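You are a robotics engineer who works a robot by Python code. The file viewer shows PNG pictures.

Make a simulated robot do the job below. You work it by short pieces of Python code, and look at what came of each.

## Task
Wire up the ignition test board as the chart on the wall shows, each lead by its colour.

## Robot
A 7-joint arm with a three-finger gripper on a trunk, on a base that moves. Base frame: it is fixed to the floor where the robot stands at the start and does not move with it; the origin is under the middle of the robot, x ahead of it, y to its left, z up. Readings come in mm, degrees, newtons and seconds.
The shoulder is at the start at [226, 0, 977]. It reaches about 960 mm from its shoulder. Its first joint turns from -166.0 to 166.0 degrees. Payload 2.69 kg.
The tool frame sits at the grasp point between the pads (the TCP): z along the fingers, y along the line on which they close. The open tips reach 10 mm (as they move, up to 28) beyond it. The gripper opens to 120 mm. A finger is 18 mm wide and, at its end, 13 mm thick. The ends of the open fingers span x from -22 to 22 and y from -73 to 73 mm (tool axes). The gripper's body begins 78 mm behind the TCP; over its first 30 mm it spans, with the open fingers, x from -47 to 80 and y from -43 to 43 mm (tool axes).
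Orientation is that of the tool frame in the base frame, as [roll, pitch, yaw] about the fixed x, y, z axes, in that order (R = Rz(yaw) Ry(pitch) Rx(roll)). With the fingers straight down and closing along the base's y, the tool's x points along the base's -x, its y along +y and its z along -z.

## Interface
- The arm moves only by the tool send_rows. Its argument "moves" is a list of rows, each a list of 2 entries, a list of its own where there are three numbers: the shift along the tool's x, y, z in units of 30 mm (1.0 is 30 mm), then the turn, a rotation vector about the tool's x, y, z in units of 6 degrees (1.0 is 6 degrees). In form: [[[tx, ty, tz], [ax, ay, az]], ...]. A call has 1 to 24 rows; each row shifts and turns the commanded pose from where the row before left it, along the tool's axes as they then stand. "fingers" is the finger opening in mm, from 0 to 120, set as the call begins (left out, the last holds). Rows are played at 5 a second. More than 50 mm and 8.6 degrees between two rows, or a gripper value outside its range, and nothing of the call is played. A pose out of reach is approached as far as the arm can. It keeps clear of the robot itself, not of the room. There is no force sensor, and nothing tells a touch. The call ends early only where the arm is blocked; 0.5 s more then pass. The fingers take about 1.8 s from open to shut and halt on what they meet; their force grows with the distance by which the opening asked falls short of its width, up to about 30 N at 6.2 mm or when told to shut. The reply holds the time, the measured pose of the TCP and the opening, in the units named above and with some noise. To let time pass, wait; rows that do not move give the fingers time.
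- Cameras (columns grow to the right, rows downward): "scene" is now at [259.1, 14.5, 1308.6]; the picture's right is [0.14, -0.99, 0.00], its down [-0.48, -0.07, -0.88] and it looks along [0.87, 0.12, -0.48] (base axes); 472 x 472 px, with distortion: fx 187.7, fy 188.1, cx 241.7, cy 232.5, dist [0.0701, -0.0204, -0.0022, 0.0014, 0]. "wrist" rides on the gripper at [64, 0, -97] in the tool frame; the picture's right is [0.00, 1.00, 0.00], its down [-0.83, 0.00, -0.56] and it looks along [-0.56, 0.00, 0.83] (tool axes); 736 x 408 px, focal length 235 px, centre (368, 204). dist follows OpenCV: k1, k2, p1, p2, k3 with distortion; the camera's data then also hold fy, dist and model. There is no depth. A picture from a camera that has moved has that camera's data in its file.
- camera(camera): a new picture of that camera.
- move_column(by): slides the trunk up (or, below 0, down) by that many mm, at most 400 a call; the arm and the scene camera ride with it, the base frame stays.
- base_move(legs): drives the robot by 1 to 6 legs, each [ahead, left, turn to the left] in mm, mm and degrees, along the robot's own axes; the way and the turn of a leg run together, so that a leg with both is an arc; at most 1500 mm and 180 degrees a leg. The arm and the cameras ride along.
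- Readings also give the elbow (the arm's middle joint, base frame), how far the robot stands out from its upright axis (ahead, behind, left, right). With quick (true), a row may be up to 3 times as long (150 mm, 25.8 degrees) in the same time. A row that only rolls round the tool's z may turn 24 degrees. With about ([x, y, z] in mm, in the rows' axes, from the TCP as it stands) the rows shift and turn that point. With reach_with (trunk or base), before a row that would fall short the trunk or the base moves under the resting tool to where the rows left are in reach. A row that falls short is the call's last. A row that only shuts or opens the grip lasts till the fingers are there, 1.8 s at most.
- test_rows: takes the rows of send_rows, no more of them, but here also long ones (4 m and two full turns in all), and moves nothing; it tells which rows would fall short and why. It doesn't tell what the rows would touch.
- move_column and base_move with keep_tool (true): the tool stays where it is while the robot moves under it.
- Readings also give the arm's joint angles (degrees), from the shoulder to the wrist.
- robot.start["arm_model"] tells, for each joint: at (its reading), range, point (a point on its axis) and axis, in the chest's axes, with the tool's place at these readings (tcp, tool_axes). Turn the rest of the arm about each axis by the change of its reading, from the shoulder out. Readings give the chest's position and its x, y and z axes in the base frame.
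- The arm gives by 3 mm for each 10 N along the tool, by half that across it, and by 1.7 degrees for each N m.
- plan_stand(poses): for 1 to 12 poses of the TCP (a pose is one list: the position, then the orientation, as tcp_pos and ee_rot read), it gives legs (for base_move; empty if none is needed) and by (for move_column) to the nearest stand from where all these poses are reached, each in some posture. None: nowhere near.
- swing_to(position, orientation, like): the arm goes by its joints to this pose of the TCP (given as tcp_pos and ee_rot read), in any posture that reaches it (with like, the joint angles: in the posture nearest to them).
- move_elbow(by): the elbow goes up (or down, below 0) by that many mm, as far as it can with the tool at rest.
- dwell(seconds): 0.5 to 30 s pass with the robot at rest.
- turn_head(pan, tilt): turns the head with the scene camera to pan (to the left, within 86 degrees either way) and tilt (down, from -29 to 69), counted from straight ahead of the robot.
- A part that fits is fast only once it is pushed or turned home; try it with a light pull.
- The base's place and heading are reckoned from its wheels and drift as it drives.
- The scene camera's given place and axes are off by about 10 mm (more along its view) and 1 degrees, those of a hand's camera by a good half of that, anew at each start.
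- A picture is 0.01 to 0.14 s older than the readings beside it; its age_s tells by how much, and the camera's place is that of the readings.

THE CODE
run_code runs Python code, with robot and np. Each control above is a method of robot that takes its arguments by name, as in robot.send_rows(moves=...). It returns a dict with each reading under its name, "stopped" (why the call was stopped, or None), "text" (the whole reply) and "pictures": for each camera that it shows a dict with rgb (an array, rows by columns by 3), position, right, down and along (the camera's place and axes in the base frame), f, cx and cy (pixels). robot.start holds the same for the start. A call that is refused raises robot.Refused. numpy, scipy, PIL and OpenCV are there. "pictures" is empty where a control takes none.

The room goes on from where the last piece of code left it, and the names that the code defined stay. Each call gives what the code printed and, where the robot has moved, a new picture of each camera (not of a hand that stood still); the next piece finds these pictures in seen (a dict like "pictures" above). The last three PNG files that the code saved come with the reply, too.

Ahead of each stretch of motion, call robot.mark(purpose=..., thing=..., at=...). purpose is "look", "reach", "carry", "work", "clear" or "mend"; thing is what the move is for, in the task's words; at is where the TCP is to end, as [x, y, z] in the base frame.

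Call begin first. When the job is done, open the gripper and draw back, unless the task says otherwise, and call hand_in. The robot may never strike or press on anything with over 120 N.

Request:
begin()

```text
The code runs in /workdir/runs/start0.
t: 0.0
tcp_pos: [576.9, -248.1, 1000.3]
ee_rot: [180.0, 0.1, 179.9]
finger_gap: 119.6
joint angles: [87.7, 102.2, -60.0, 103.4, -69.4, 115.2, -156.3]
elbow: [271.3, -349.1, 1069.2]
trunk travel left (down, up): [-554.0, 59.0]
robot x, y, heading: [1.7, 3.2, -0.0]
stands out: [626.0, 306.0, 306.0, 414.0]
chest position: [126.5, 1.0, 977.6]
chest axes: [[1.0, 0.0, 0.0], [0.0, 1.0, 0.0], [0.0, 0.0, 1.0]]
head pan, tilt: [8.0, 28.8]
at 0 s; pictures: scene, wrist
```

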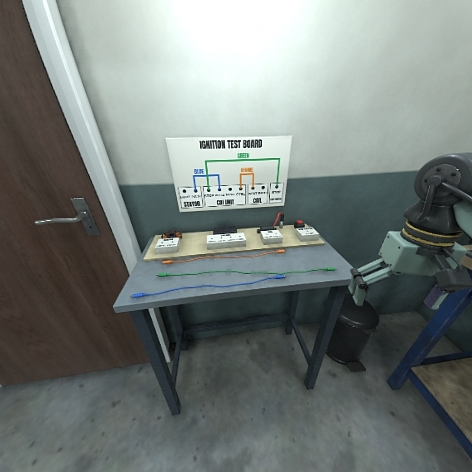

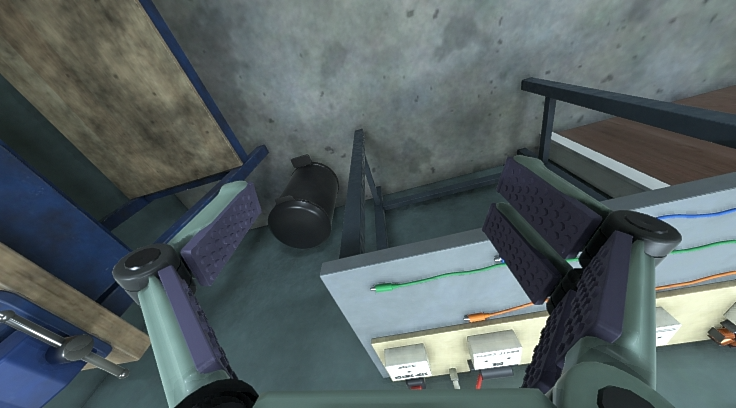

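```python
import cv2
from PIL import Image
print(robot.start.keys())
print(robot.start['text'])
print(robot.start['arm_model'])
for k,v in robot.start['pictures'].items():
    print(k,{a:b for a,b in v.items() if a!='rgb'})
def crop(p,box,s,name):
    im=Image.fromarray(p['rgb'] if isinstance(p,dict) else p).crop(box)
    im=im.resize((im.width*s,im.height*s),Image.BICUBIC); im.save(name)
sc=robot.start['pictures']['scene']
crop(sc,(155,125,305,220),7,'a.png')
crop(sc,(110,205,370,320),5,'b.png')
```

```text
dict_keys(['stopped', 'text', 't', 'tcp_pos', 'ee_rot', 'finger_gap', 'joint angles', 'elbow', 'trunk travel left (down, up)', 'robot x, y, heading', 'stands out', 'chest position', 'chest axes', 'head pan, tilt', 'pictures', 'arm_model'])
t: 0.0
tcp_pos: [576.9, -248.1, 1000.3]
ee_rot: [180.0, 0.1, 179.9]
finger_gap: 119.6
joint angles: [87.7, 102.2, -60.0, 103.4, -69.4, 115.2, -156.3]
elbow: [271.3, -349.1, 1069.2]
trunk travel left (down, up): [-554.0, 59.0]
robot x, y, heading: [1.7, 3.2, -0.0]
stands out: [626.0, 306.0, 306.0, 414.0]
chest position: [126.5, 1.0, 977.6]
chest axes: [[1.0, 0.0, 0.0], [0.0, 1.0, 0.0], [0.0, 0.0, 1.0]]
head pan, tilt: [8.0, 28.8]
{'at': [87.71, 102.21, -60.03, 103.41, -69.41, 115.16, -156.29], 'range': [[-164.0, 164.0], [-66.0, 124.0], [-147.0, 147.0], [2.0, 147.0], [-164.0, 164.0], [-115.0, 115.0], [-172.0, 172.0]], 'point': [[100.0, 0.0, 100.0], [100.0, 0.0, 0.0], [104.2, -105.5, 22.8], [144.4, -346.6, 93.4], [248.3, -337.2, 153.7], [451.2, -248.4, 257.9], [451.3, -248.4, 187.9]], 'axis': [[0.0, 0.0, -1.0], [-0.9992, -0.0399, 0.0], [0.039, -0.9766, 0.2115], [-0.5064, 0.1632, 0.8467], [0.8289, 0.3628, 0.4258], [-0.4007, 0.9162, -0.0008], [0.001, -0.0004, -1.0]], 'slides': [False, False, False, False, False, False, False], 'tcp': [451.4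, -248.5, 22.5], 'tool_axes': [[-1.0, 0.0016, -0.001], [0.0016, 1.0, -0.0004], [0.001, -0.0004, -1.0]]}
scene {'position': array([ 259.1,   14.5, 1308.6]), 'right': array([ 0.1395, -0.9902,  0.    ]), 'down': array([-0.4777, -0.0673, -0.8759]), 'along': array([ 0.8674,  0.1222, -0.4824]), 'f': 187.7, 'cx': 241.7, 'cy': 232.5, 'fy': 188.1, 'dist': array([ 0.0701, -0.0204, -0.0022,  0.0014,  0.    ]), 'model': 'radial', 'age_s': 0.033}
wrist {'position': array([ 513. , -248.9, 1096.1]), 'right': array([-0.0044,  1.    ,  0.    ]), 'down': array([0.8305, 0.0037, 0.557 ]), 'along': array([ 0.557 ,  0.0025, -0.8305]), 'f': 235.0, 'cx': 368.0, 'cy': 204.0, 'age_s': 0.029}
at 0 s; pictures: a.png, b.png
```

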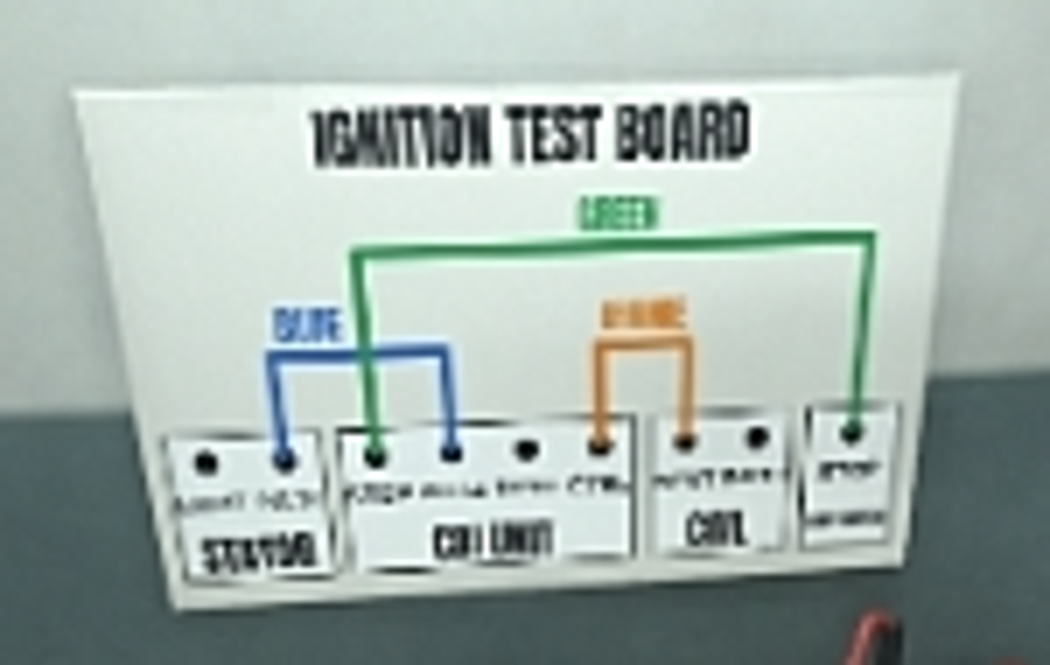

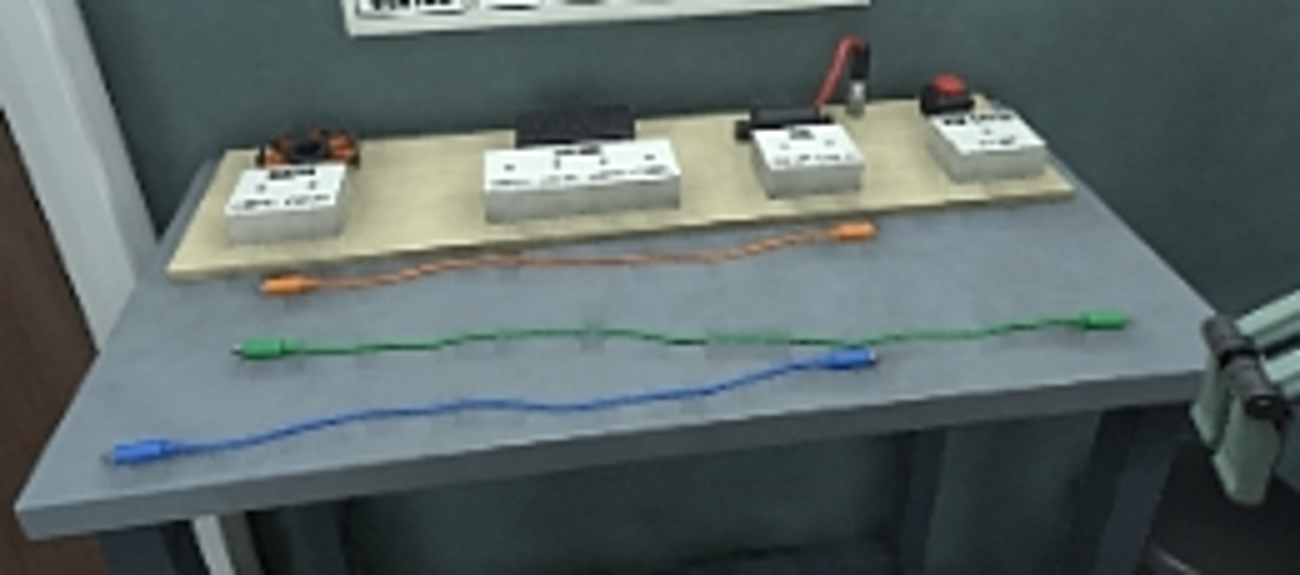

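```python
def avg(cam,n=6):
    ps=[robot.camera(camera=cam)['pictures'][cam] for i in range(n)]
    p=dict(ps[0]); p['rgb']=np.mean([q['rgb'].astype(float) for q in ps],0).round().astype(np.uint8)
    for k in ['position','right','down','along']:
        p[k]=np.mean([q[k] for q in ps],0)
    return p
S0=avg('scene'); W0=avg('wrist')
crop(S0,(155,125,305,220),8,'a.png')
crop(S0,(110,205,370,320),6,'b.png')
crop(W0,(310,200,736,408),4,'c.png')
```

```text
at 0 s; pictures: a.png, b.png, c.png
```

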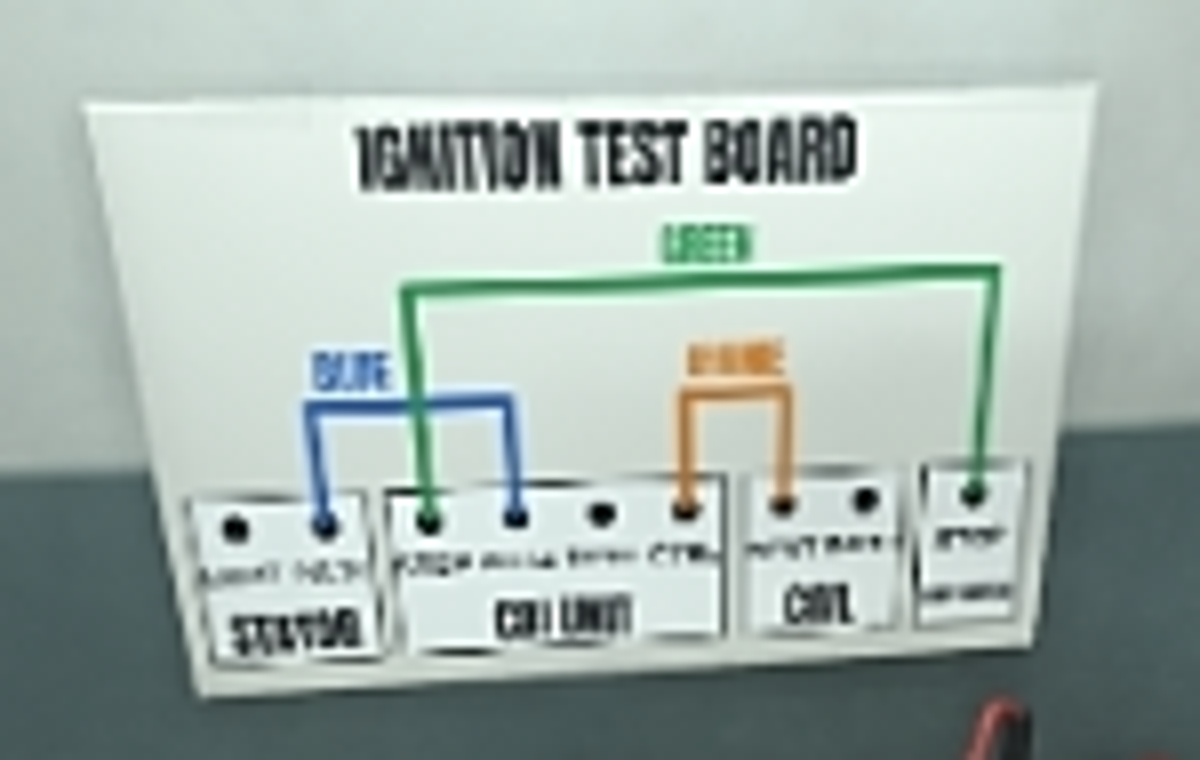

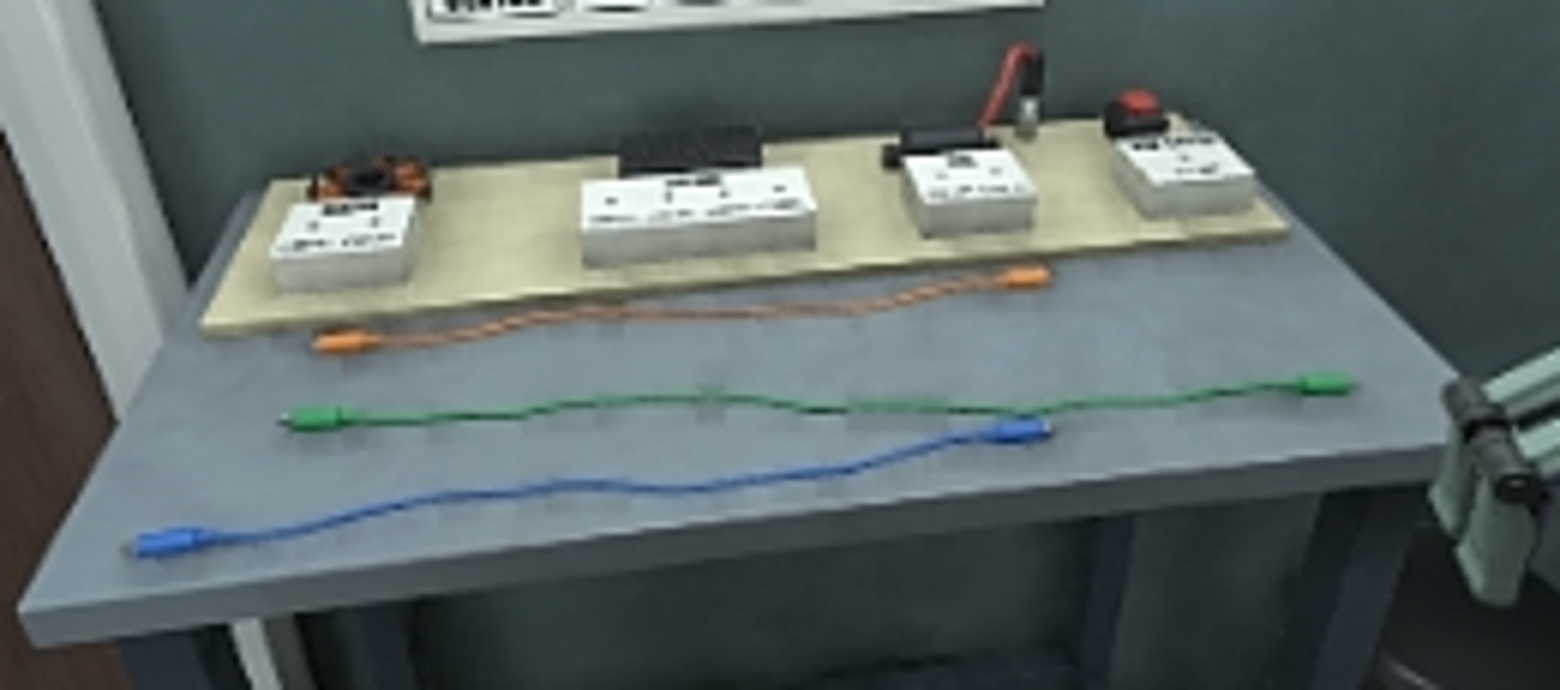

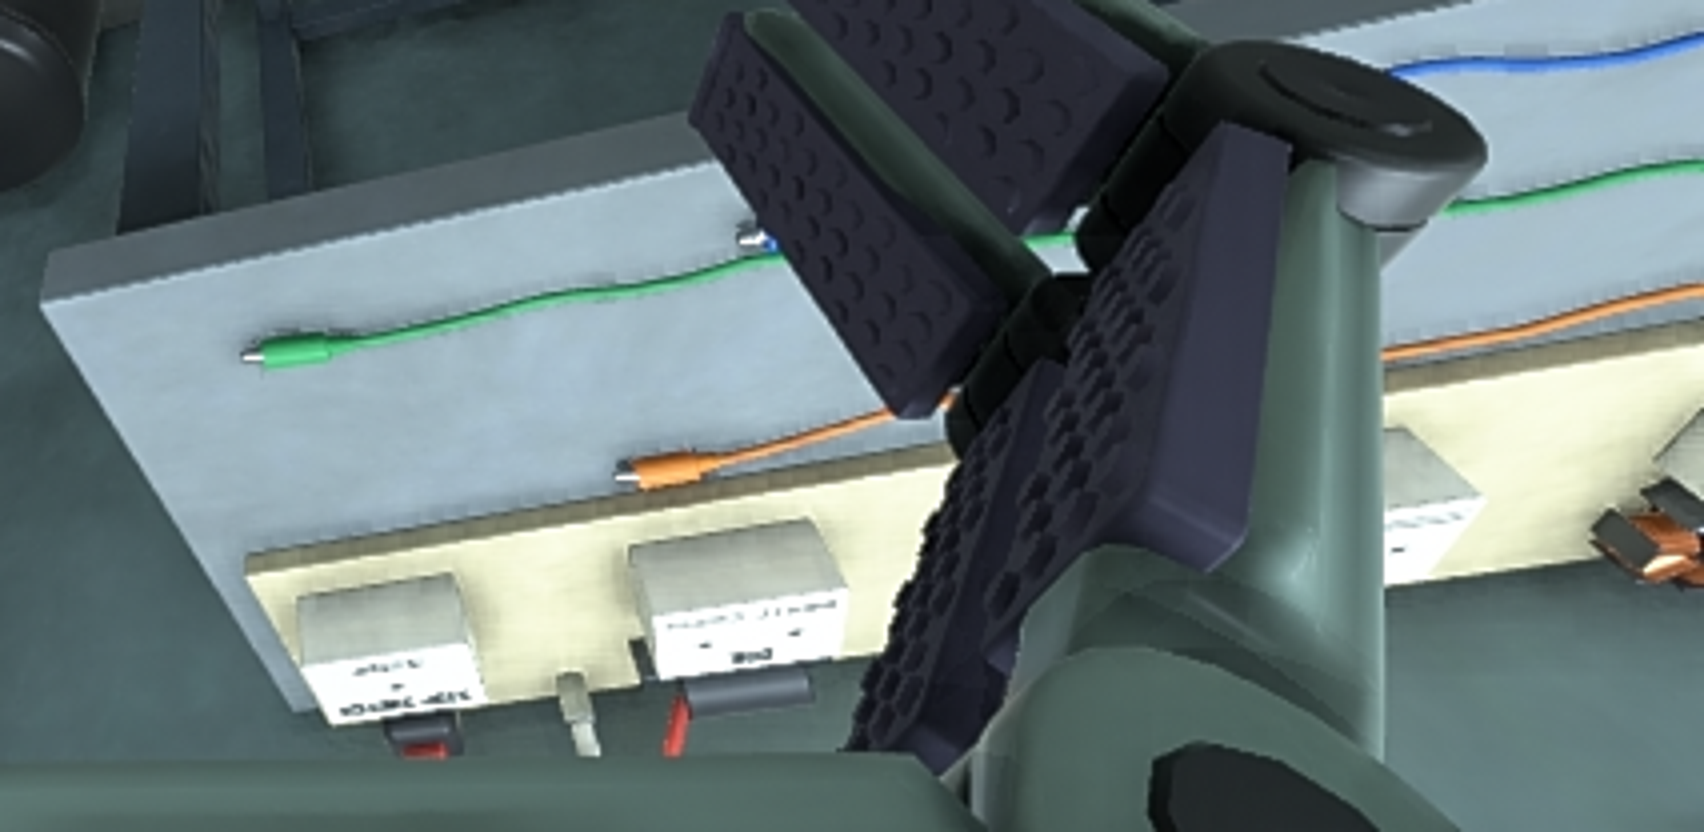

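```python
from scipy.spatial.transform import Rotation as Rot
def ray(p,uv):
    u,v=uv
    fy=p.get('fy',p['f'])
    if 'dist' in p and p['dist'] is not None:
        K=np.array([[p['f'],0,p['cx']],[0,fy,p['cy']],[0,0,1.]])
        x,y=cv2.undistortPointsIter(np.array([[[u,v]]],float),K,np.array(p['dist'],float),None,None,(3,50,1e-9))[0,0]
    else:
        x=(u-p['cx'])/p['f']; y=(v-p['cy'])/fy
    d=x*np.array(p['right'])+y*np.array(p['down'])+np.array(p['along'])
    return np.array(p['position'],float),d/np.linalg.norm(d)
def proj(p,X):
    X=np.atleast_2d(X)-p['position']
    c=np.stack([X@p['right'],X@p['down'],X@p['along']],1)
    fy=p.get('fy',p['f'])
    K=np.array([[p['f'],0,p['cx']],[0,fy,p['cy']],[0,0,1.]])
    d=np.array(p['dist'],float) if 'dist' in p and p['dist'] is not None else np.zeros(5)
    return cv2.projectPoints(c,np.zeros(3),np.zeros(3),K,d)[0][:,0,:]
def tri(rays):
    A=np.zeros((3,3));b=np.zeros(3)
    for o,d in rays:
        M=np.eye(3)-np.outer(d,d);A+=M;b+=M@o
    X=np.linalg.solve(A,b)
    return X,[round(float(np.linalg.norm(np.cross(X-o,d))),1) for o,d in rays]
def onz(p,uv,z):
    o,d=ray(p,uv); return o+d*(z-o[2])/d[2]
np.set_printoptions(precision=1,suppress=True)
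sb=lambda x,y:(110+x/6,205+y/6)
wc=lambda x,y:(310+x/4,200+y/4)
for n,a,b in [('boardFR',(1287,228),(247,573)),('greenR',(1325,384),(296,350)),('orangeR',(1027,277),(668,470)),('stop',(1186,158),(398,686)),('coilL',(941,175),(796,633)),('coilR',(995,171),(706,646)),('stopFR',(1254,176),(302,664)),('coilFL',(921,199),(847,587)),('bluetip',(1055,427),(740,238))]:
    print(n,*tri([ray(S0,sb(*a)),ray(W0,wc(*b))]))
```

```text
boardFR [ 996.9 -240.5  869.6] [4.0, 4.0]
greenR [ 823.9 -222.9  868.6] [2.8, 2.8]
orangeR [910.7 -55.7 867.2] [4.0, 4.0]
stop [1023.8 -169.5  907.2] [3.9, 3.9]
coilL [980.8   6.5 902.7] [4.2, 4.2]
coilR [990.  -32.1 904.1] [4.0, 4.0]
stopFR [1012.1 -215.   902.4] [3.6, 3.6]
coilFL [948.2  19.6 899.3] [5.1, 5.1]
bluetip [767.3 -66.1 863.8] [3.3, 3.3]
at 0 s; pictures: none, as the robot has not moved
```

```python
for n,a,z in [('tabFL',(18,607),858),('tabFmid',(1430,445),858),('tabR',(1450,370),858),('tabBL',(252,190),858),('boardFL',(202,323),870),('boardFR',(1287,228),870),('boardBL',(272,183),870),('boardBR',(1180,117),870),
 ('blueL',(165,543),866),('blueLtip',(122,550),866),('blueR',(1020,431),866),('greenL',(315,419),866),('greenR',(1325,384),866),('orL',(340,343),866),('orR',(1027,277),866),
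 ('st1',(313,226),903),('st2',(375,222),903),('c1',(611,201),903),('c2',(669,197),903),('c3',(725,193),903),('c4',(780,188),903),('co1',(941,175),903),('co2',(995,171),903),('stop',(1186,158),903)]:
    print(n,onz(S0,sb(*a),z))
print(onz(W0,wc(42,303),858), onz(W0,wc(290,710),858),onz(W0,wc(700,167),858))
```

```text
tabFL [586.1 431.8 858. ]
tabFmid [ 796.  -272.8  858. ]
tabR [ 867.4 -307.4  858. ]
tabBL [969.  542.4 858. ]
boardFL [789.2 466.6 870. ]
boardFR [1003.8 -243.4  870. ]
boardBL [962.3 519.2 870. ]
boardBR [1179.4 -196.5  870. ]
blueL [623.8 381.4 866. ]
blueLtip [617.2 399.4 866. ]
blueR [763.4 -46.2 866. ]
greenL [718.2 354.3 866. ]
greenR [ 831.8 -225.7  866. ]
orL [785.9 374.4 866. ]
orR [919.6 -56.9 866. ]
st1 [858.9 423.5 903. ]
st2 [869.4 385.2 903. ]
c1 [918.7 235.  903. ]
c2 [929.8 195.9 903. ]
c3 [940.9 157.6 903. ]
c4 [953.5 119.7 903. ]
co1 [988.7   5.6 903. ]
co2 [1000.3  -33.5  903. ]
stop [1039.9 -174.2  903. ]
[ 805.5 -320.5  858. ] [1177.4 -210.9  858. ] [734.1 -87.9 858. ]
at 0 s; pictures: none, as the robot has not moved
```

```python
from scipy.optimize import least_squares
AM=robot.start['arm_model']
q0=np.array(AM['at']); PT=np.array(AM['point']); AX=np.array(AM['axis']); AX/=np.linalg.norm(AX,axis=1)[:,None]; RG=np.array(AM['range'])
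R0=np.array(AM['tool_axes']).T
def fk(q):
    R=np.eye(3);t=np.zeros(3);pts=[];axs=[]
    for i in range(7):
        pts.append(R@PT[i]+t);axs.append(R@AX[i])
        Ri=Rot.from_rotvec(AX[i]*np.radians(q[i]-q0[i])).as_matrix()
        t=t+R@(PT[i]-Ri@PT[i]);R=R@Ri
    return R@np.array(AM['tcp'])+t,R@R0,np.array(pts),np.array(axs)
def ik(p,R,qs,w=0.02):
    def f(q):
        a,b,_,_=fk(q)
        return np.r_[a-p,200*Rot.from_matrix(R.T@b).as_rotvec(),w*(q-qs)]
    r=least_squares(f,np.clip(qs,RG[:,0]+.1,RG[:,1]-.1),bounds=(RG[:,0],RG[:,1]))
    return r.x,np.linalg.norm(r.fun[:6])
Z=np.array([0,0,1.])
def Rgrasp(p,al):
    a=np.radians(al);p=np.array(p,float);p/=np.linalg.norm(p)
    z=-Z*np.cos(a)+p*np.sin(a);x=-p*np.cos(a)-Z*np.sin(a)
    return np.stack([x,np.cross(z,x),z],1)
def Rins(h,al):
    a=np.radians(al);h=np.array(h,float);h/=np.linalg.norm(h)
    z=-Z*np.sin(a)+h*np.cos(a);x=Z*np.cos(a)+h*np.sin(a)
    return np.stack([x,np.cross(z,x),z],1)
for bu in [60,120,180]:
  bv=-160
  ch=np.array([bu+125,bv,977.6])
  print('base u',bu)
  qs=q0.copy(); qs[6]+=180
  for n,pos,R in [('orR',(864,-310,886),Rgrasp((0,-1,0),8)),('co1',(922,-280,930),Rins((1,0,0),8)),('orL',(860,121,886),Rgrasp((0,1,0),8)),('c4',(922,-161,930),Rins((1,0,0),8)),('gR',(731,-446,886),Rgrasp((0,-1,0),8)),('stop',(922,-467,930),Rins((1,0,0),8)),('bL',(707,175,886),Rgrasp((0,1,0),8)),('st',(922,157,930),Rins((1,0,0),8))]:
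    q,e=ik(np.array(pos)-ch,R,qs)
    _,_,pts,axs=fk(q)
    print(n,q,round(e,1),'elbow',pts[3]+ch,'j6ax',np.round(axs[5],2))
crop(S0,(330,130,472,330),6,'a.png')
print(onz(S0,(395,388),0),onz(S0,(345,365),0))
```

```text
base u 60
orR [ 50.6  99.5 -80.3  77.  -90.  105.1 -63.7] 0.0 elbow [ 536.7 -411.3 1043.2] j6ax [-0.4  0.9 -0.1]
co1 [  69.9   53.6  -67.9  119.9 -160.6   53.2   36. ] 0.0 elbow [ 417.8 -428.3  774.6] j6ax [-0.1  0.8 -0.6]
orL [ 10.2  99.6 -81.3  66.1 -80.3  95.  147.8] 0.0 elbow [ 639.7 -188.3 1042.7] j6ax [-0.8  0.5  0.1]
c4 [  61.5   95.8  -91.7  122.6 -164.    60.4   88.1] 17.2 elbow [ 486.8 -458.1 1013. ] j6ax [-0.2  0.  -1. ]
gR [ 78.2  97.1 -75.6  96.5 -88.9 106.  -71.7] 0.0 elbow [ 391.5 -501.5 1030.9] j6ax [-0.3  0.9 -0.1]
stop [  80.5   57.4  -61.8  102.1 -128.3   38.4    6.5] 0.0 elbow [ 367.  -462.9  797.7] j6ax [-0.   1.  -0.1]
bL [ 14.1 108.4 -85.9  95.1 -70.2  84.3 172. ] 0.0 elbow [ 624.1 -208.9 1093.6] j6ax [-1.   0.1  0. ]
st [  11.   100.7 -101.2  100.7 -164.    86.   102.5] 0.0 elbow [ 640.1 -193.5 1037.9] j6ax [-0.1 -0.2 -1. ]
base u 120
orR [ 59.3  98.3 -77.3  92.1 -87.9 106.7 -57.1] 0.0 elbow [ 555.6 -447.9 1037.5] j6ax [-0.5  0.8 -0.1]
co1 [  78.5   49.8  -70.8  130.7 -159.2   57.1   34.4] 0.0 elbow [ 434.2 -430.2  754.3] j6ax [-0.1  0.8 -0.6]
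orL [ 16.5 102.5 -83.1  82.2 -75.4  91.  157.6] 0.0 elbow [ 691.  -226.  1059.6] j6ax [-0.9  0.4  0.1]
c4 [  67.3   94.5  -90.   133.7 -164.    66.1   87.7] 18.1 elbow [ 516.2 -477.3 1006. ] j6ax [-0.2  0.  -1. ]
gR [ 86.8  94.9 -72.5 107.4 -87.5 108.1 -69.4] 0.0 elbow [ 398.6 -515.3 1019.3] j6ax [-0.3  0.9 -0.1]
stop [  89.2   53.   -62.7  112.  -126.2   42.6    4.6] 0.0 elbow [ 380.4 -457.   774.1] j6ax [-0.   1.  -0.1]
bL [ 16.  124.  -94.9 104.6 -55.7  69.9 172. ] 5.1 elbow [ 643.2 -209.1 1176.4] j6ax [-1.   0.1  0. ]
st [  11.5  100.4  -99.5  110.6 -164.    95.5  103.5] 0.0 elbow [ 699.9 -197.  1036.7] j6ax [-0.1 -0.2 -1. ]
base u 180
orR [ 67.1  96.7 -74.1 105.  -85.6 108.5 -51.7] 0.0 elbow [ 574.9 -475.1 1029. ] j6ax [-0.6  0.8 -0.1]
co1 [  88.1   46.1  -74.2  140.7 -156.7   60.2   31.9] 0.0 elbow [ 448.  -424.9  735.1] j6ax [-0.1  0.8 -0.5]
orL [ 21.1 107.4 -84.9  95.3 -70.2  85.5 165.4] 0.0 elbow [ 737.3 -250.6 1088.1] j6ax [-1.   0.2  0. ]
c4 [  72.7   92.7  -88.4  144.3 -164.    71.5   87.1] 18.4 elbow [ 545.5 -492.8  995.6] j6ax [-0.2  0.1 -1. ]
gR [ 95.1  92.  -69.  117.  -86.  110.8 -68.5] 0.0 elbow [ 405.7 -520.8 1003.1] j6ax [-0.4  0.9 -0.1]
stop [  98.3   48.8  -63.6  120.5 -122.2   46.6    1.3] 0.0 elbow [ 395.5 -442.9  752.5] j6ax [-0.  1. -0.]
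bL [ 18.  124.  -91.4 110.9 -52.5  68.5 172. ] 26.6 elbow [ 700.2 -218.8 1178.2] j6ax [-1.   0.   0.1]
st [  10.6   99.2  -97.8  119.1 -164.   105.3  104.1] 0.0 elbow [ 761.5 -190.9 1030.5] j6ax [-0.1 -0.2 -1. ]
[ 928.4 -763.5    0. ] [1008.  -528.3    0. ]
at 0 s; pictures: a.png
```

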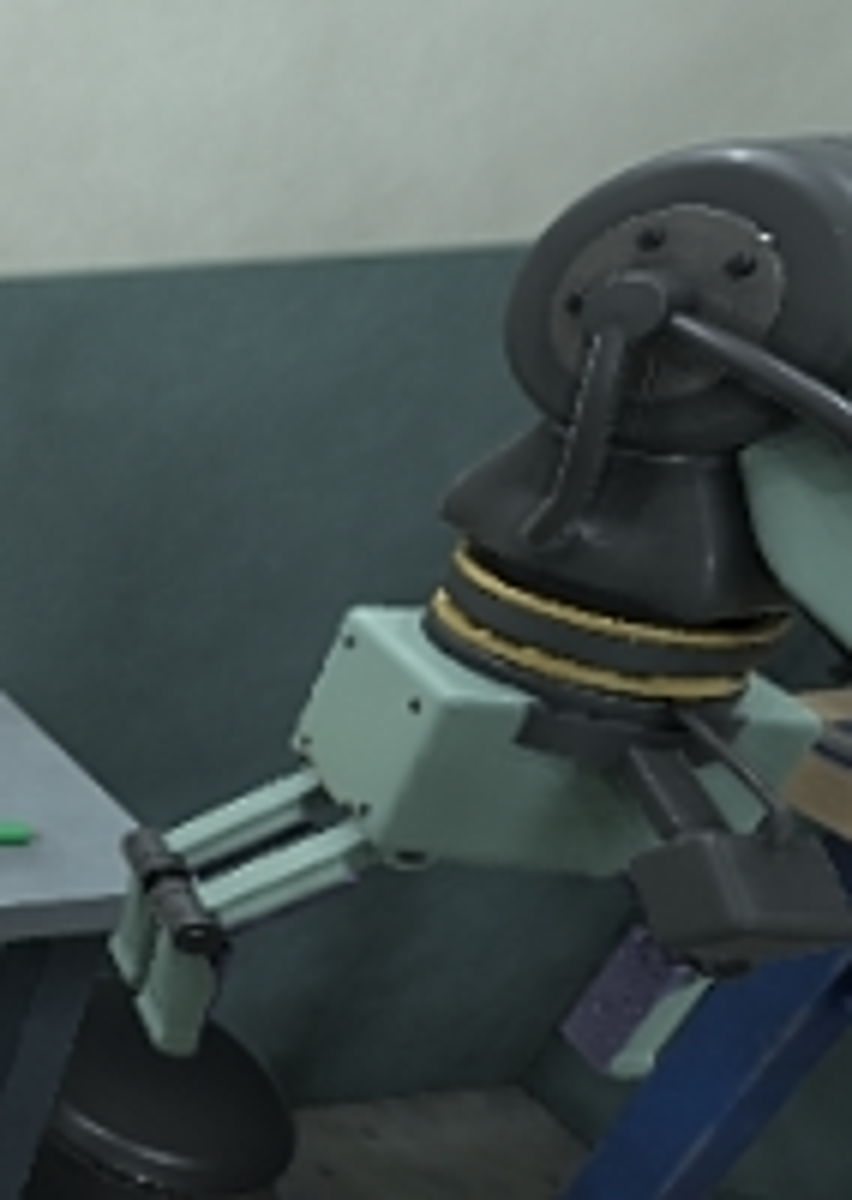

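```python
th=np.radians(16.9)
U=np.array([np.cos(th),np.sin(th),0]);V=np.array([-np.sin(th),np.cos(th),0])
def uvz(X): 
    X=np.array(X,float); return np.stack([X@U,X@V,X@Z],-1)
def B(u,v,z): return u*U+v*V+z*Z
D=B(80,-160,0)[:2]
M=np.array([[np.sin(th),-(1-np.cos(th))],[1-np.cos(th),np.sin(th)]])/th
a,l=np.linalg.solve(M,D);print(a,l)
robot.mark(purpose='reach',thing='orange lead',at=[float(x) for x in B(80+577,-160-248,1000)])
r=robot.base_move(legs=[[float(a),float(l),16.9]])
print(r['text'])
c=robot.camera(camera='wrist');print(c['text']);print(c.keys())
```

```text
103.01599683144721 -147.0398649454861
t: 2.0
tcp_pos: [743.9, -198.7, 999.1]
ee_rot: [180.0, 0.0, -163.4]
finger_gap: 119.6
joint angles: [87.7, 102.2, -60.0, 103.4, -69.4, 115.2, -156.3]
elbow: [477.3, -381.5, 1069.7]
trunk travel left (down, up): [-554.0, 59.0]
robot x, y, heading: [122.6, -128.8, 16.7]
stands out: [626.0, 306.0, 306.0, 414.0]
chest position: [240.2, -92.0, 977.6]
chest axes: [[0.9572, 0.2894, -0.0001], [-0.2894, 0.9572, 0.0002], [0.0002, -0.0001, 1.0]]
head pan, tilt: [8.0, 28.8]
taken
dict_keys(['stopped', 'text', 'taken', 'pictures'])
at 2 s; pictures: scene, wrist
```

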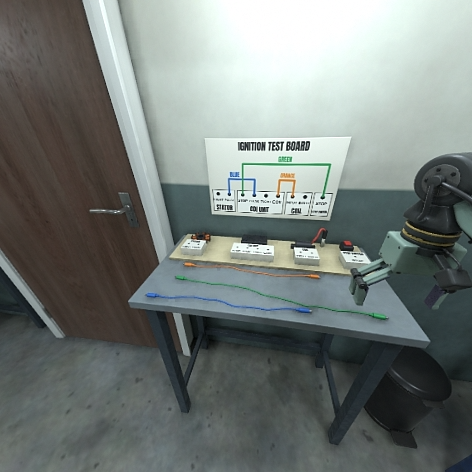

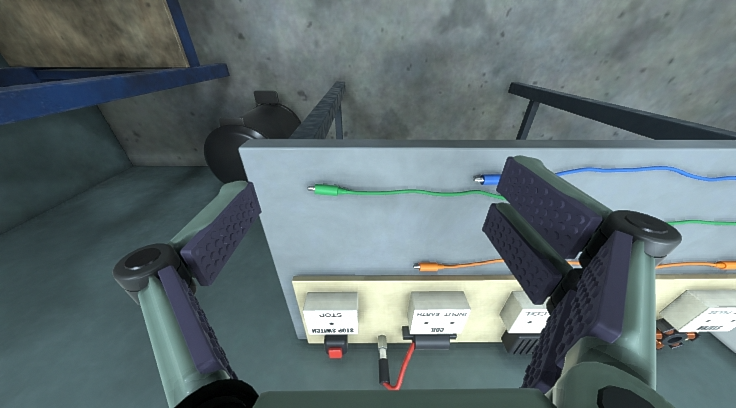

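```python
S1=avg('scene',8); W1=avg('wrist',8)
crop(S1,(200,130,360,225),9,'a.png')
crop(S1,(135,220,410,330),6,'b.png')
im=Image.fromarray(W1['rgb']).crop((290,165,736,400)).rotate(180);im.resize((im.width*4,im.height*4),Image.BICUBIC).save('c.png')
for p in (S1,W1): print({a:(np.round(b,4).tolist() if isinstance(b,np.ndarray) else b) for a,b in p.items() if a!='rgb'})
```

```text
{'position': [364.0, -38.9, 1308.6], 'right': [0.4201, -0.9075, -0.0002], 'down': [-0.438, -0.2025, -0.8759], 'along': [0.7948, 0.3681, -0.4825], 'f': 187.7, 'cx': 241.7, 'cy': 232.5, 'fy': 188.1, 'dist': [0.0701, -0.0204, -0.0022, 0.0014, 0.0], 'model': 'radial', 'age_s': 0.044}
{'position': [683.2, -218.1, 1097.6], 'right': [-0.2931, 0.9561, 0.0008], 'down': [0.7944, 0.2431, 0.5566], 'along': [0.5321, 0.1638, -0.8307], 'f': 235.0, 'cx': 368.0, 'cy': 204.0, 'age_s': 0.04}
at 2 s; pictures: a.png, b.png, c.png
```

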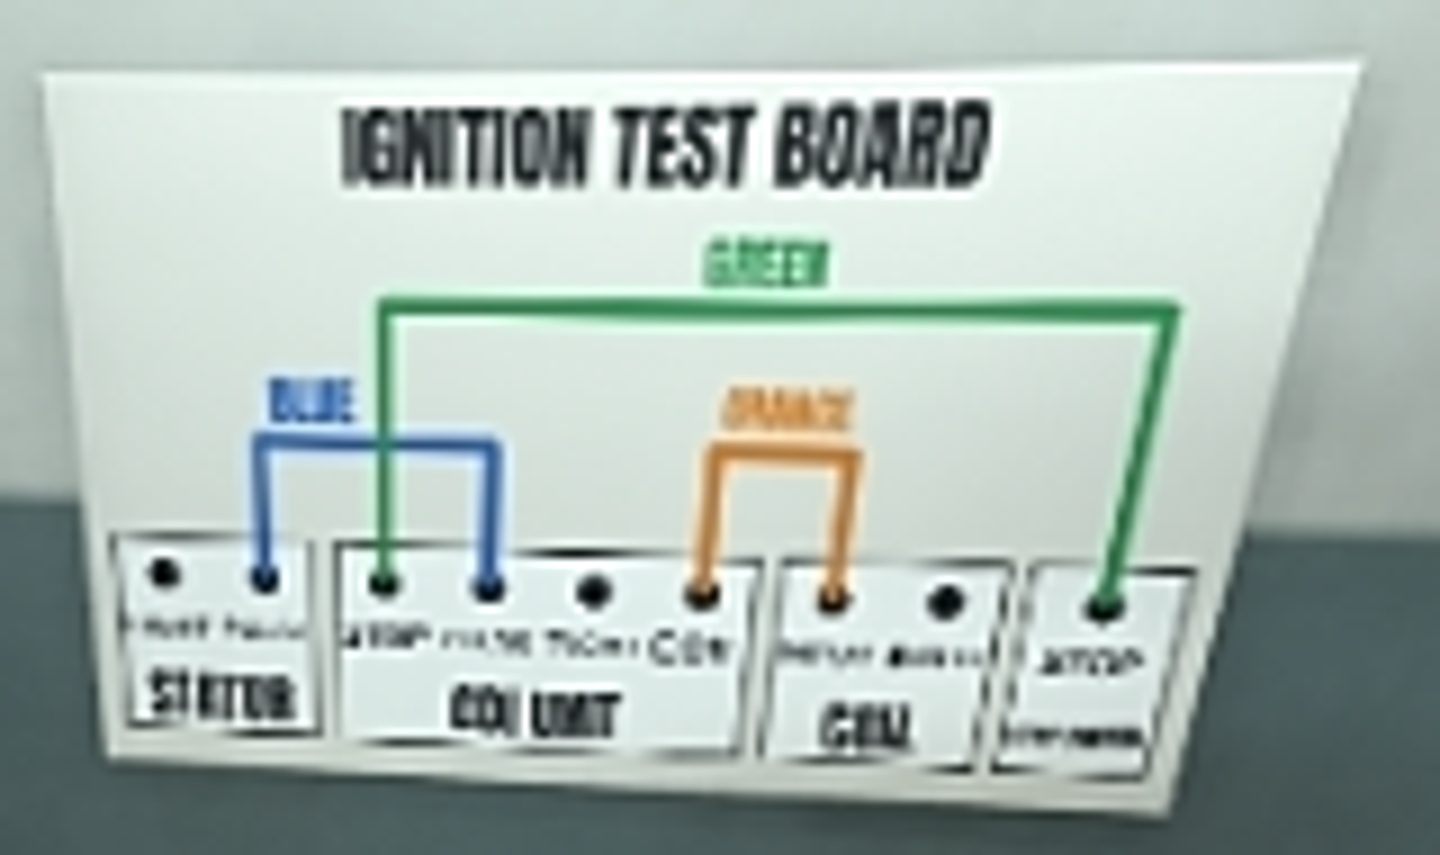

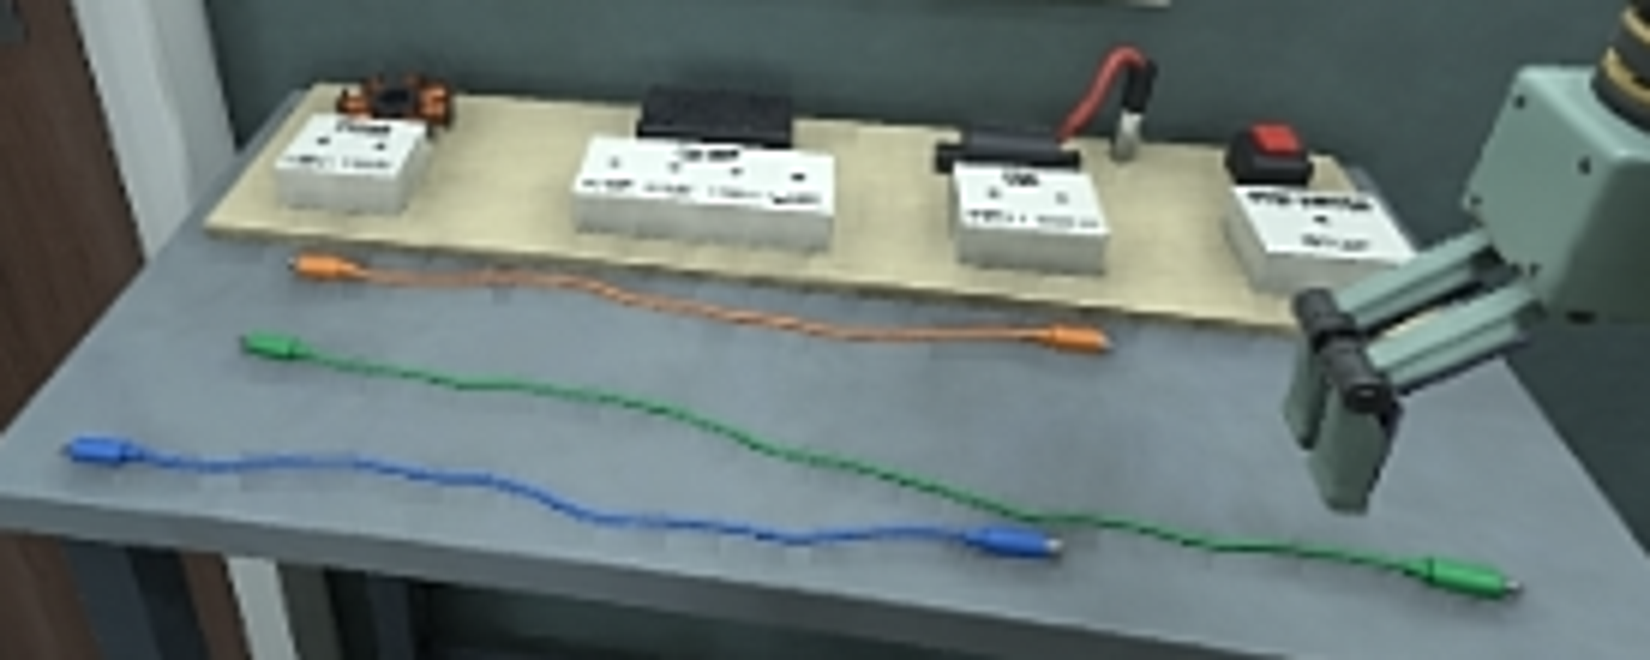

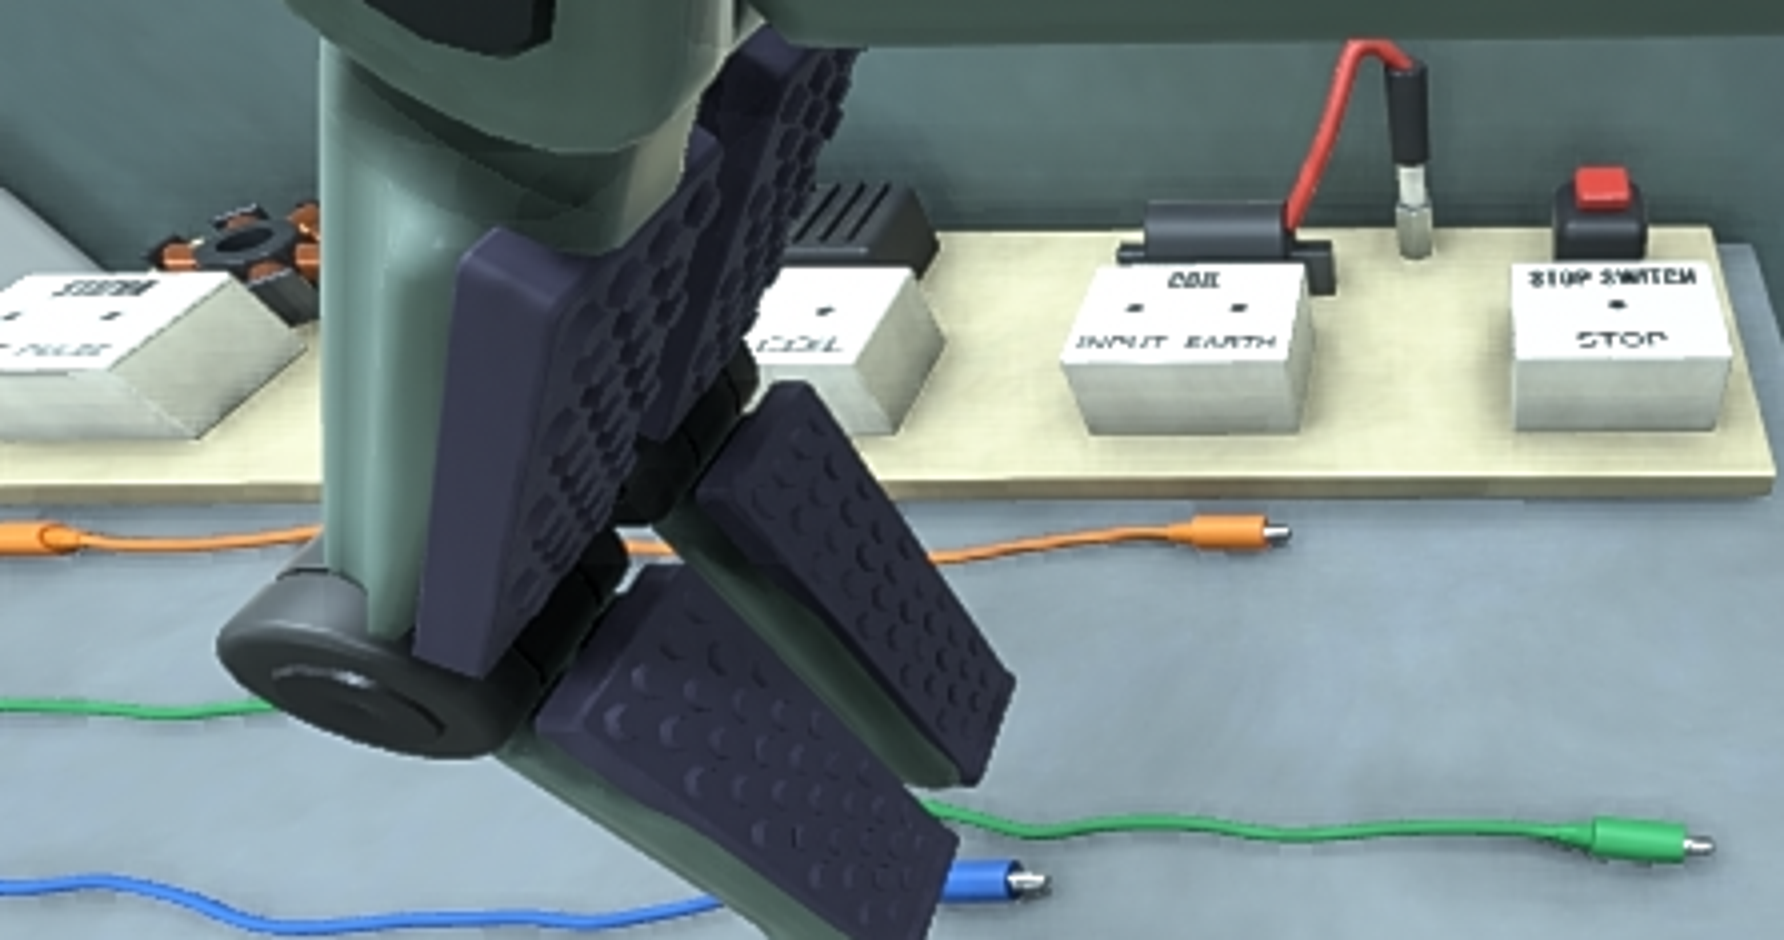

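```python
for i in range(4):
    c=robot.camera(camera='wrist');p=c['pictures']['wrist'];print(c['taken'],p['position'],np.round(p['along'],4).tolist(),p['age_s'])
sb=lambda x,y:(135+x/6,220+y/6)
wc=lambda x,y:(736-x/4,400-y/4)
w0=lambda x,y:(310+x/4,200+y/4)
for n,a,b,c in [('orR',(1078,340),(1230,532),(668,470)),('orRtip',(1113,345),(1292,534),(615,476)),('gR',(1470,579),(1638,841),(296,350)),('gRtip',(1523,587),(1714,846),(242,355)),('bRtip',(1060,547),(1050,884),(737,238)),('stop',(1323,219),(1617,304),(398,686)),('in',(993,193),(1135,308),(796,633)),('earth',(1061,197),(1239,307),(706,646)),('c4',(798,177),(825,311),None),('st2',(380,146),(111,316),None),('st1',(324,141),(11,316),None),('coilFR',(1109,235),(1302,359),(650,617))]:
    X,e=tri([ray(S1,sb(*a)),ray(W1,wc(*b))])
    s=f'{n} {uvz(X)} {e}'
    if c: 
        X,e=tri([ray(W0,w0(*c)),ray(W1,wc(*b))]); s+=f'   w-w {uvz(X)} {e}'
    print(s)
```

```text
[ 683.2 -218.1 1097.6] [0.5321, 0.1638, -0.8307] 0.04
 [ 683.2 -218.1 1097.6] [0.5321, 0.1638, -0.8307] 0.04
 [ 683.2 -218.1 1097.6] [0.5321, 0.1638, -0.8307] 0.04
 [ 683.2 -218.1 1097.6] [0.5321, 0.1638, -0.8307] 0.04
orR [ 855.7 -318.9  867.2] [1.4, 1.4]   w-w [ 865.2 -315.3  857.3] [0.3, 0.3]
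orRtip [ 861.5 -339.8  861.3] [1.4, 1.4]   w-w [ 865.3 -338.4  856.2] [0.3, 0.3]
gR [ 723.4 -453.1  870.6] [0.0, 0.0]   w-w [ 728.8 -454.4  861.3] [0.7, 0.7]
gRtip [ 723.1 -474.2  869.4] [0.6, 0.6]   w-w [ 728.2 -476.5  859.5] [0.8, 0.8]
bRtip [ 717.2 -285.9  860.8] [2.4, 2.4]   w-w [ 716.  -285.9  858.5] [0.2, 0.2]
stop [ 934.2 -460.7  908.4] [2.1, 2.1]   w-w [ 956.6 -462.9  893.6] [0.9, 0.9]
in [ 940.2 -278.6  903.7] [2.4, 2.4]   w-w [ 949.4 -274.8  895.5] [0.6, 0.6]
earth [ 940.2 -318.3  904.4] [2.6, 2.6]   w-w [ 951.  -314.9  895.2] [0.2, 0.2]
c4 [ 941.4 -159.4  902.6] [3.1, 3.1]
st2 [942.1 117.4 900.6] [3.5, 3.5]
st1 [942.4 156.3 900.7] [3.8, 3.8]
coilFR [ 918.1 -343.1  895.9] [1.7, 1.7]   w-w [ 928.  -339.1  888.6] [1.8, 1.8]
at 2 s; pictures: none, as the robot has not moved
```

```python
from scipy.spatial.transform import Slerp, RotationSpline
from scipy.interpolate import PchipInterpolator
def Rof(r): return Rot.from_euler('xyz',r['ee_rot'],degrees=True).as_matrix()
ST={'p':np.array(r['tcp_pos'],float),'R':Rof(r)}
LOG=[]
def mkrows(poses,p=None,R=None):
    p=ST['p'] if p is None else p; R=ST['R'] if R is None else R
    rows=[]
    for q,S in poses:
        rows.append([[float(x) for x in R.T@(q-p)/30],[float(x) for x in np.degrees(Rot.from_matrix(R.T@S).as_rotvec())/6]])
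        p,R=q,S
    return rows
def path(wps,step=35,ang=8.0,ease=True,p=None,R=None,nmin=1):
    p=ST['p'] if p is None else p; R=ST['R'] if R is None else R
    P=[p]+[np.array(w[0],float) for w in wps]; Rs=[R]
    for w in wps: Rs.append(Rs[-1] if w[1] is None else w[1])
    rr=Rot.from_matrix(np.array(Rs))
    d=[max(np.linalg.norm(P[i+1]-P[i])/step,np.degrees((rr[i].inv()*rr[i+1]).magnitude())/ang,1e-3) for i in range(len(wps))]
    t=np.r_[0,np.cumsum(d)]
    fp=PchipInterpolator(t,np.array(P)); fr=Slerp(t,rr)
    n=max(nmin,int(np.ceil(t[-1]))+(1 if ease and t[-1]>1 else 0))
    while True:
        w=np.ones(n)
        if ease and n>2: w[0]=.55;w[-1]=.45
        s=np.clip(np.cumsum(w)/w.sum()*t[-1],0,t[-1])
        poses=[(fp(x),fr(x).as_matrix()) for x in s]
        rows=mkrows(poses,p,R)
        if max(np.linalg.norm(a)*30 for a,b in rows)<49 and max(np.linalg.norm(b)*6 for a,b in rows)<8.55: return poses
        n+=1
def play(poses,fingers=None,show=True):
    global last
    for i in range(0,len(poses),24):
        ch=poses[i:i+24]; kw={} if fingers is None else {'fingers':float(fingers)}
        last=robot.send_rows(moves=mkrows(ch),**kw)
        ST['p'],ST['R']=np.array(ch[-1][0]),np.array(ch[-1][1])
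        e=np.array(last['tcp_pos'])-ST['p']; er=np.degrees(Rot.from_matrix(Rof(last)@ST['R'].T).as_rotvec())
        LOG.append((ST['p'].copy(),ST['R'].copy(),last))
        if show: print('t',last['t'],'uvz',uvz(last['tcp_pos']),'err',uvz(e),np.round(uvz(er),2).tolist(),'gap',last['finger_gap'],'q',last['joint angles'],'elb',uvz(last['elbow']),'stop',last['stopped'])
        if last['stopped']: print(last['text']); break
    return last
def mark(purpose,thing,p): robot.mark(purpose=purpose,thing=thing,at=[float(x) for x in p])
VIEWS={}
def snap(name,n=6):
    p=avg('wrist',n); p['tp']=np.array(last['tcp_pos'],float); p['tR']=Rof(last); p['cp']=ST['p'].copy(); p['cR']=ST['R'].copy(); p['gap']=last['finger_gap']
    VIEWS[name]=p; return p
Rg=Rgrasp(-V,8)
tgt=B(858,-303,955)
ps=path([(tgt,Rg)])
t=robot.test_rows(moves=mkrows(ps));print(len(ps),t['text'],t.keys())
mark('reach','orange lead, right plug',B(860,-310,885))
play(ps,fingers=28)
A1=snap('A1')
crop(A1,(0,0,736,408),2,'a.png')
```

```text
13 every row is in reach dict_keys(['stopped', 'text', 'every row is in reach', 'pictures'])
t 4.9 uvz [ 860.9 -302.7  954.7] err [ 2.9  0.3 -0.3] [-0.1, 0.2, 0.07] gap 28.2 q [53.2, 115.3, -88.6, 77.5, -72.8, 100.1, -65.1] elb [ 524.9 -395.6 1129.6] stop None
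at 5 s; pictures: scene, wrist, a.png
```

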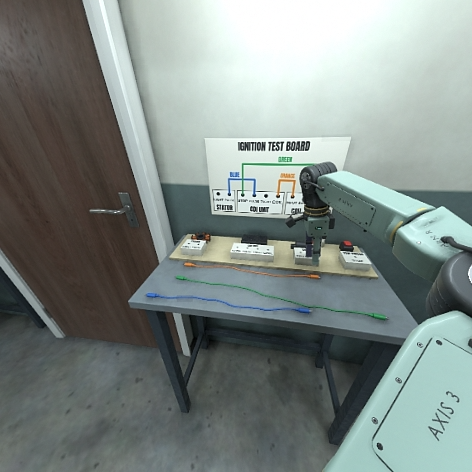

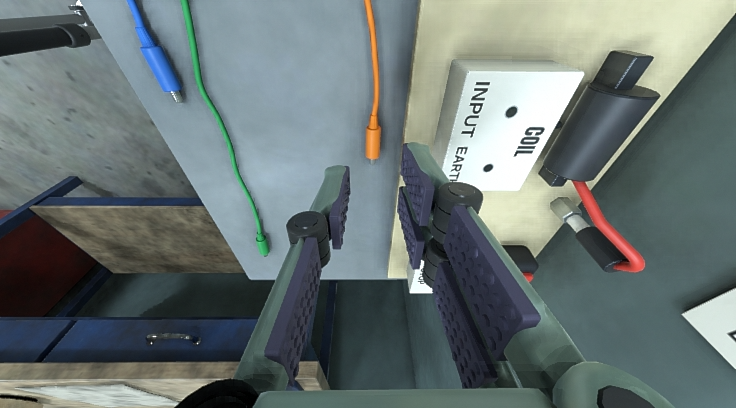

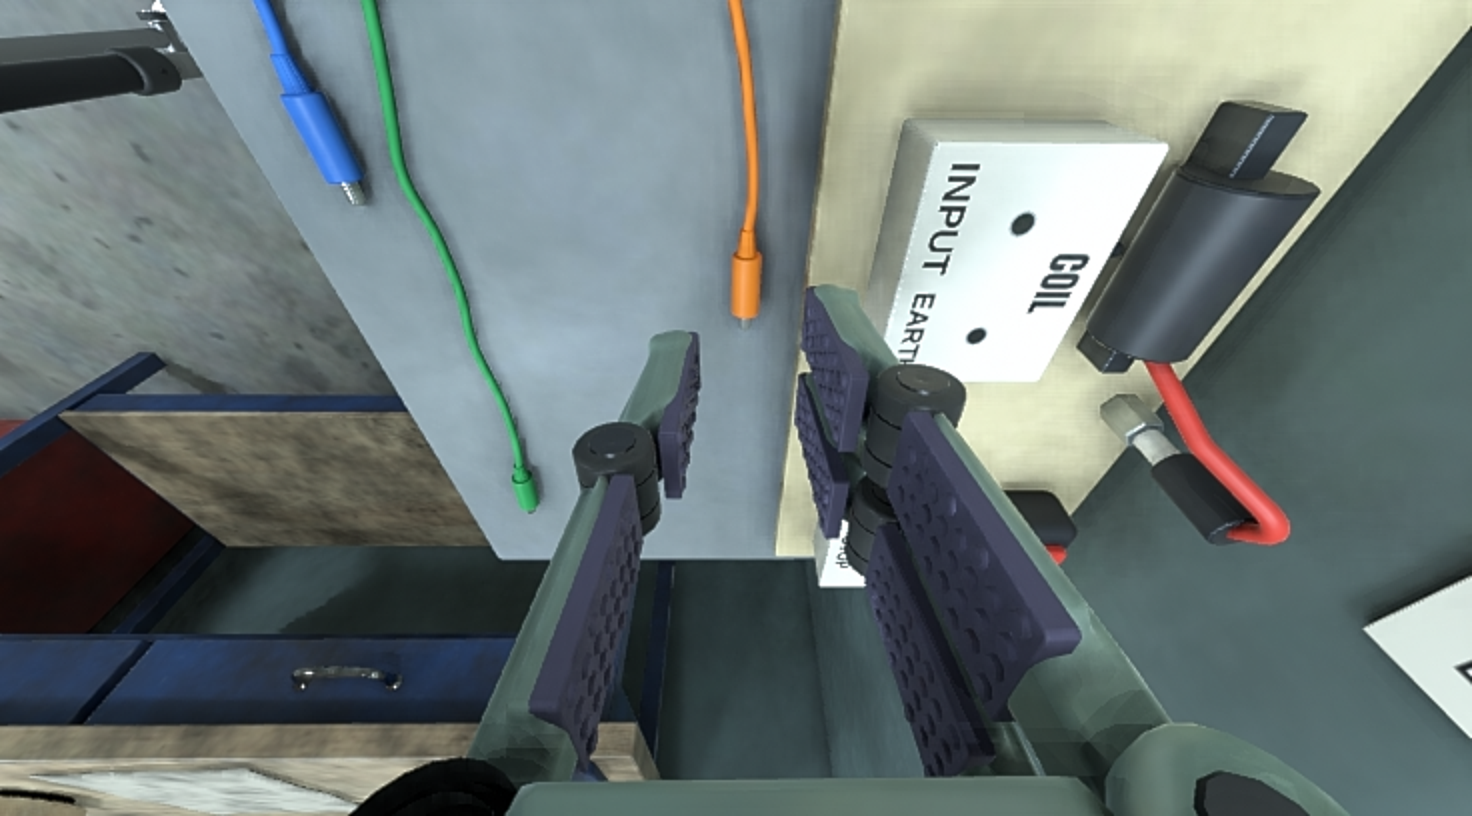

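```python
from PIL import ImageDraw
def zoom(p,box,s,name,tick=10,pts=None):
    im=Image.fromarray(p['rgb']).crop(box); im=im.resize((im.width*s,im.height*s),Image.BICUBIC)
    d=ImageDraw.Draw(im)
    for x in range((box[0]//tick+1)*tick,box[2],tick):
        d.line([((x-box[0])*s,0),((x-box[0])*s,8)],fill=(255,0,0)); d.text(((x-box[0])*s+2,8),str(x),fill=(255,0,0))
    for y in range((box[1]//tick+1)*tick,box[3],tick):
        d.line([(0,(y-box[1])*s),(8,(y-box[1])*s)],fill=(255,0,0)); d.text((10,(y-box[1])*s-5),str(y),fill=(255,0,0))
    if pts is not None:
        for x,y in pts:
            X,Y=(x-box[0])*s,(y-box[1])*s
            d.line([(X-5,Y),(X+5,Y)],fill=(255,0,255));d.line([(X,Y-5),(X,Y+5)],fill=(255,0,255))
    im.save(name)
zoom(A1,(310,105,470,280),7,'a.png')
zoom(W1,(470,145,630,315),7,'b.png')
zoom(W1,(160,170,280,300),8,'c.png')
```

```text
at 5 s; pictures: a.png, b.png, c.png
```

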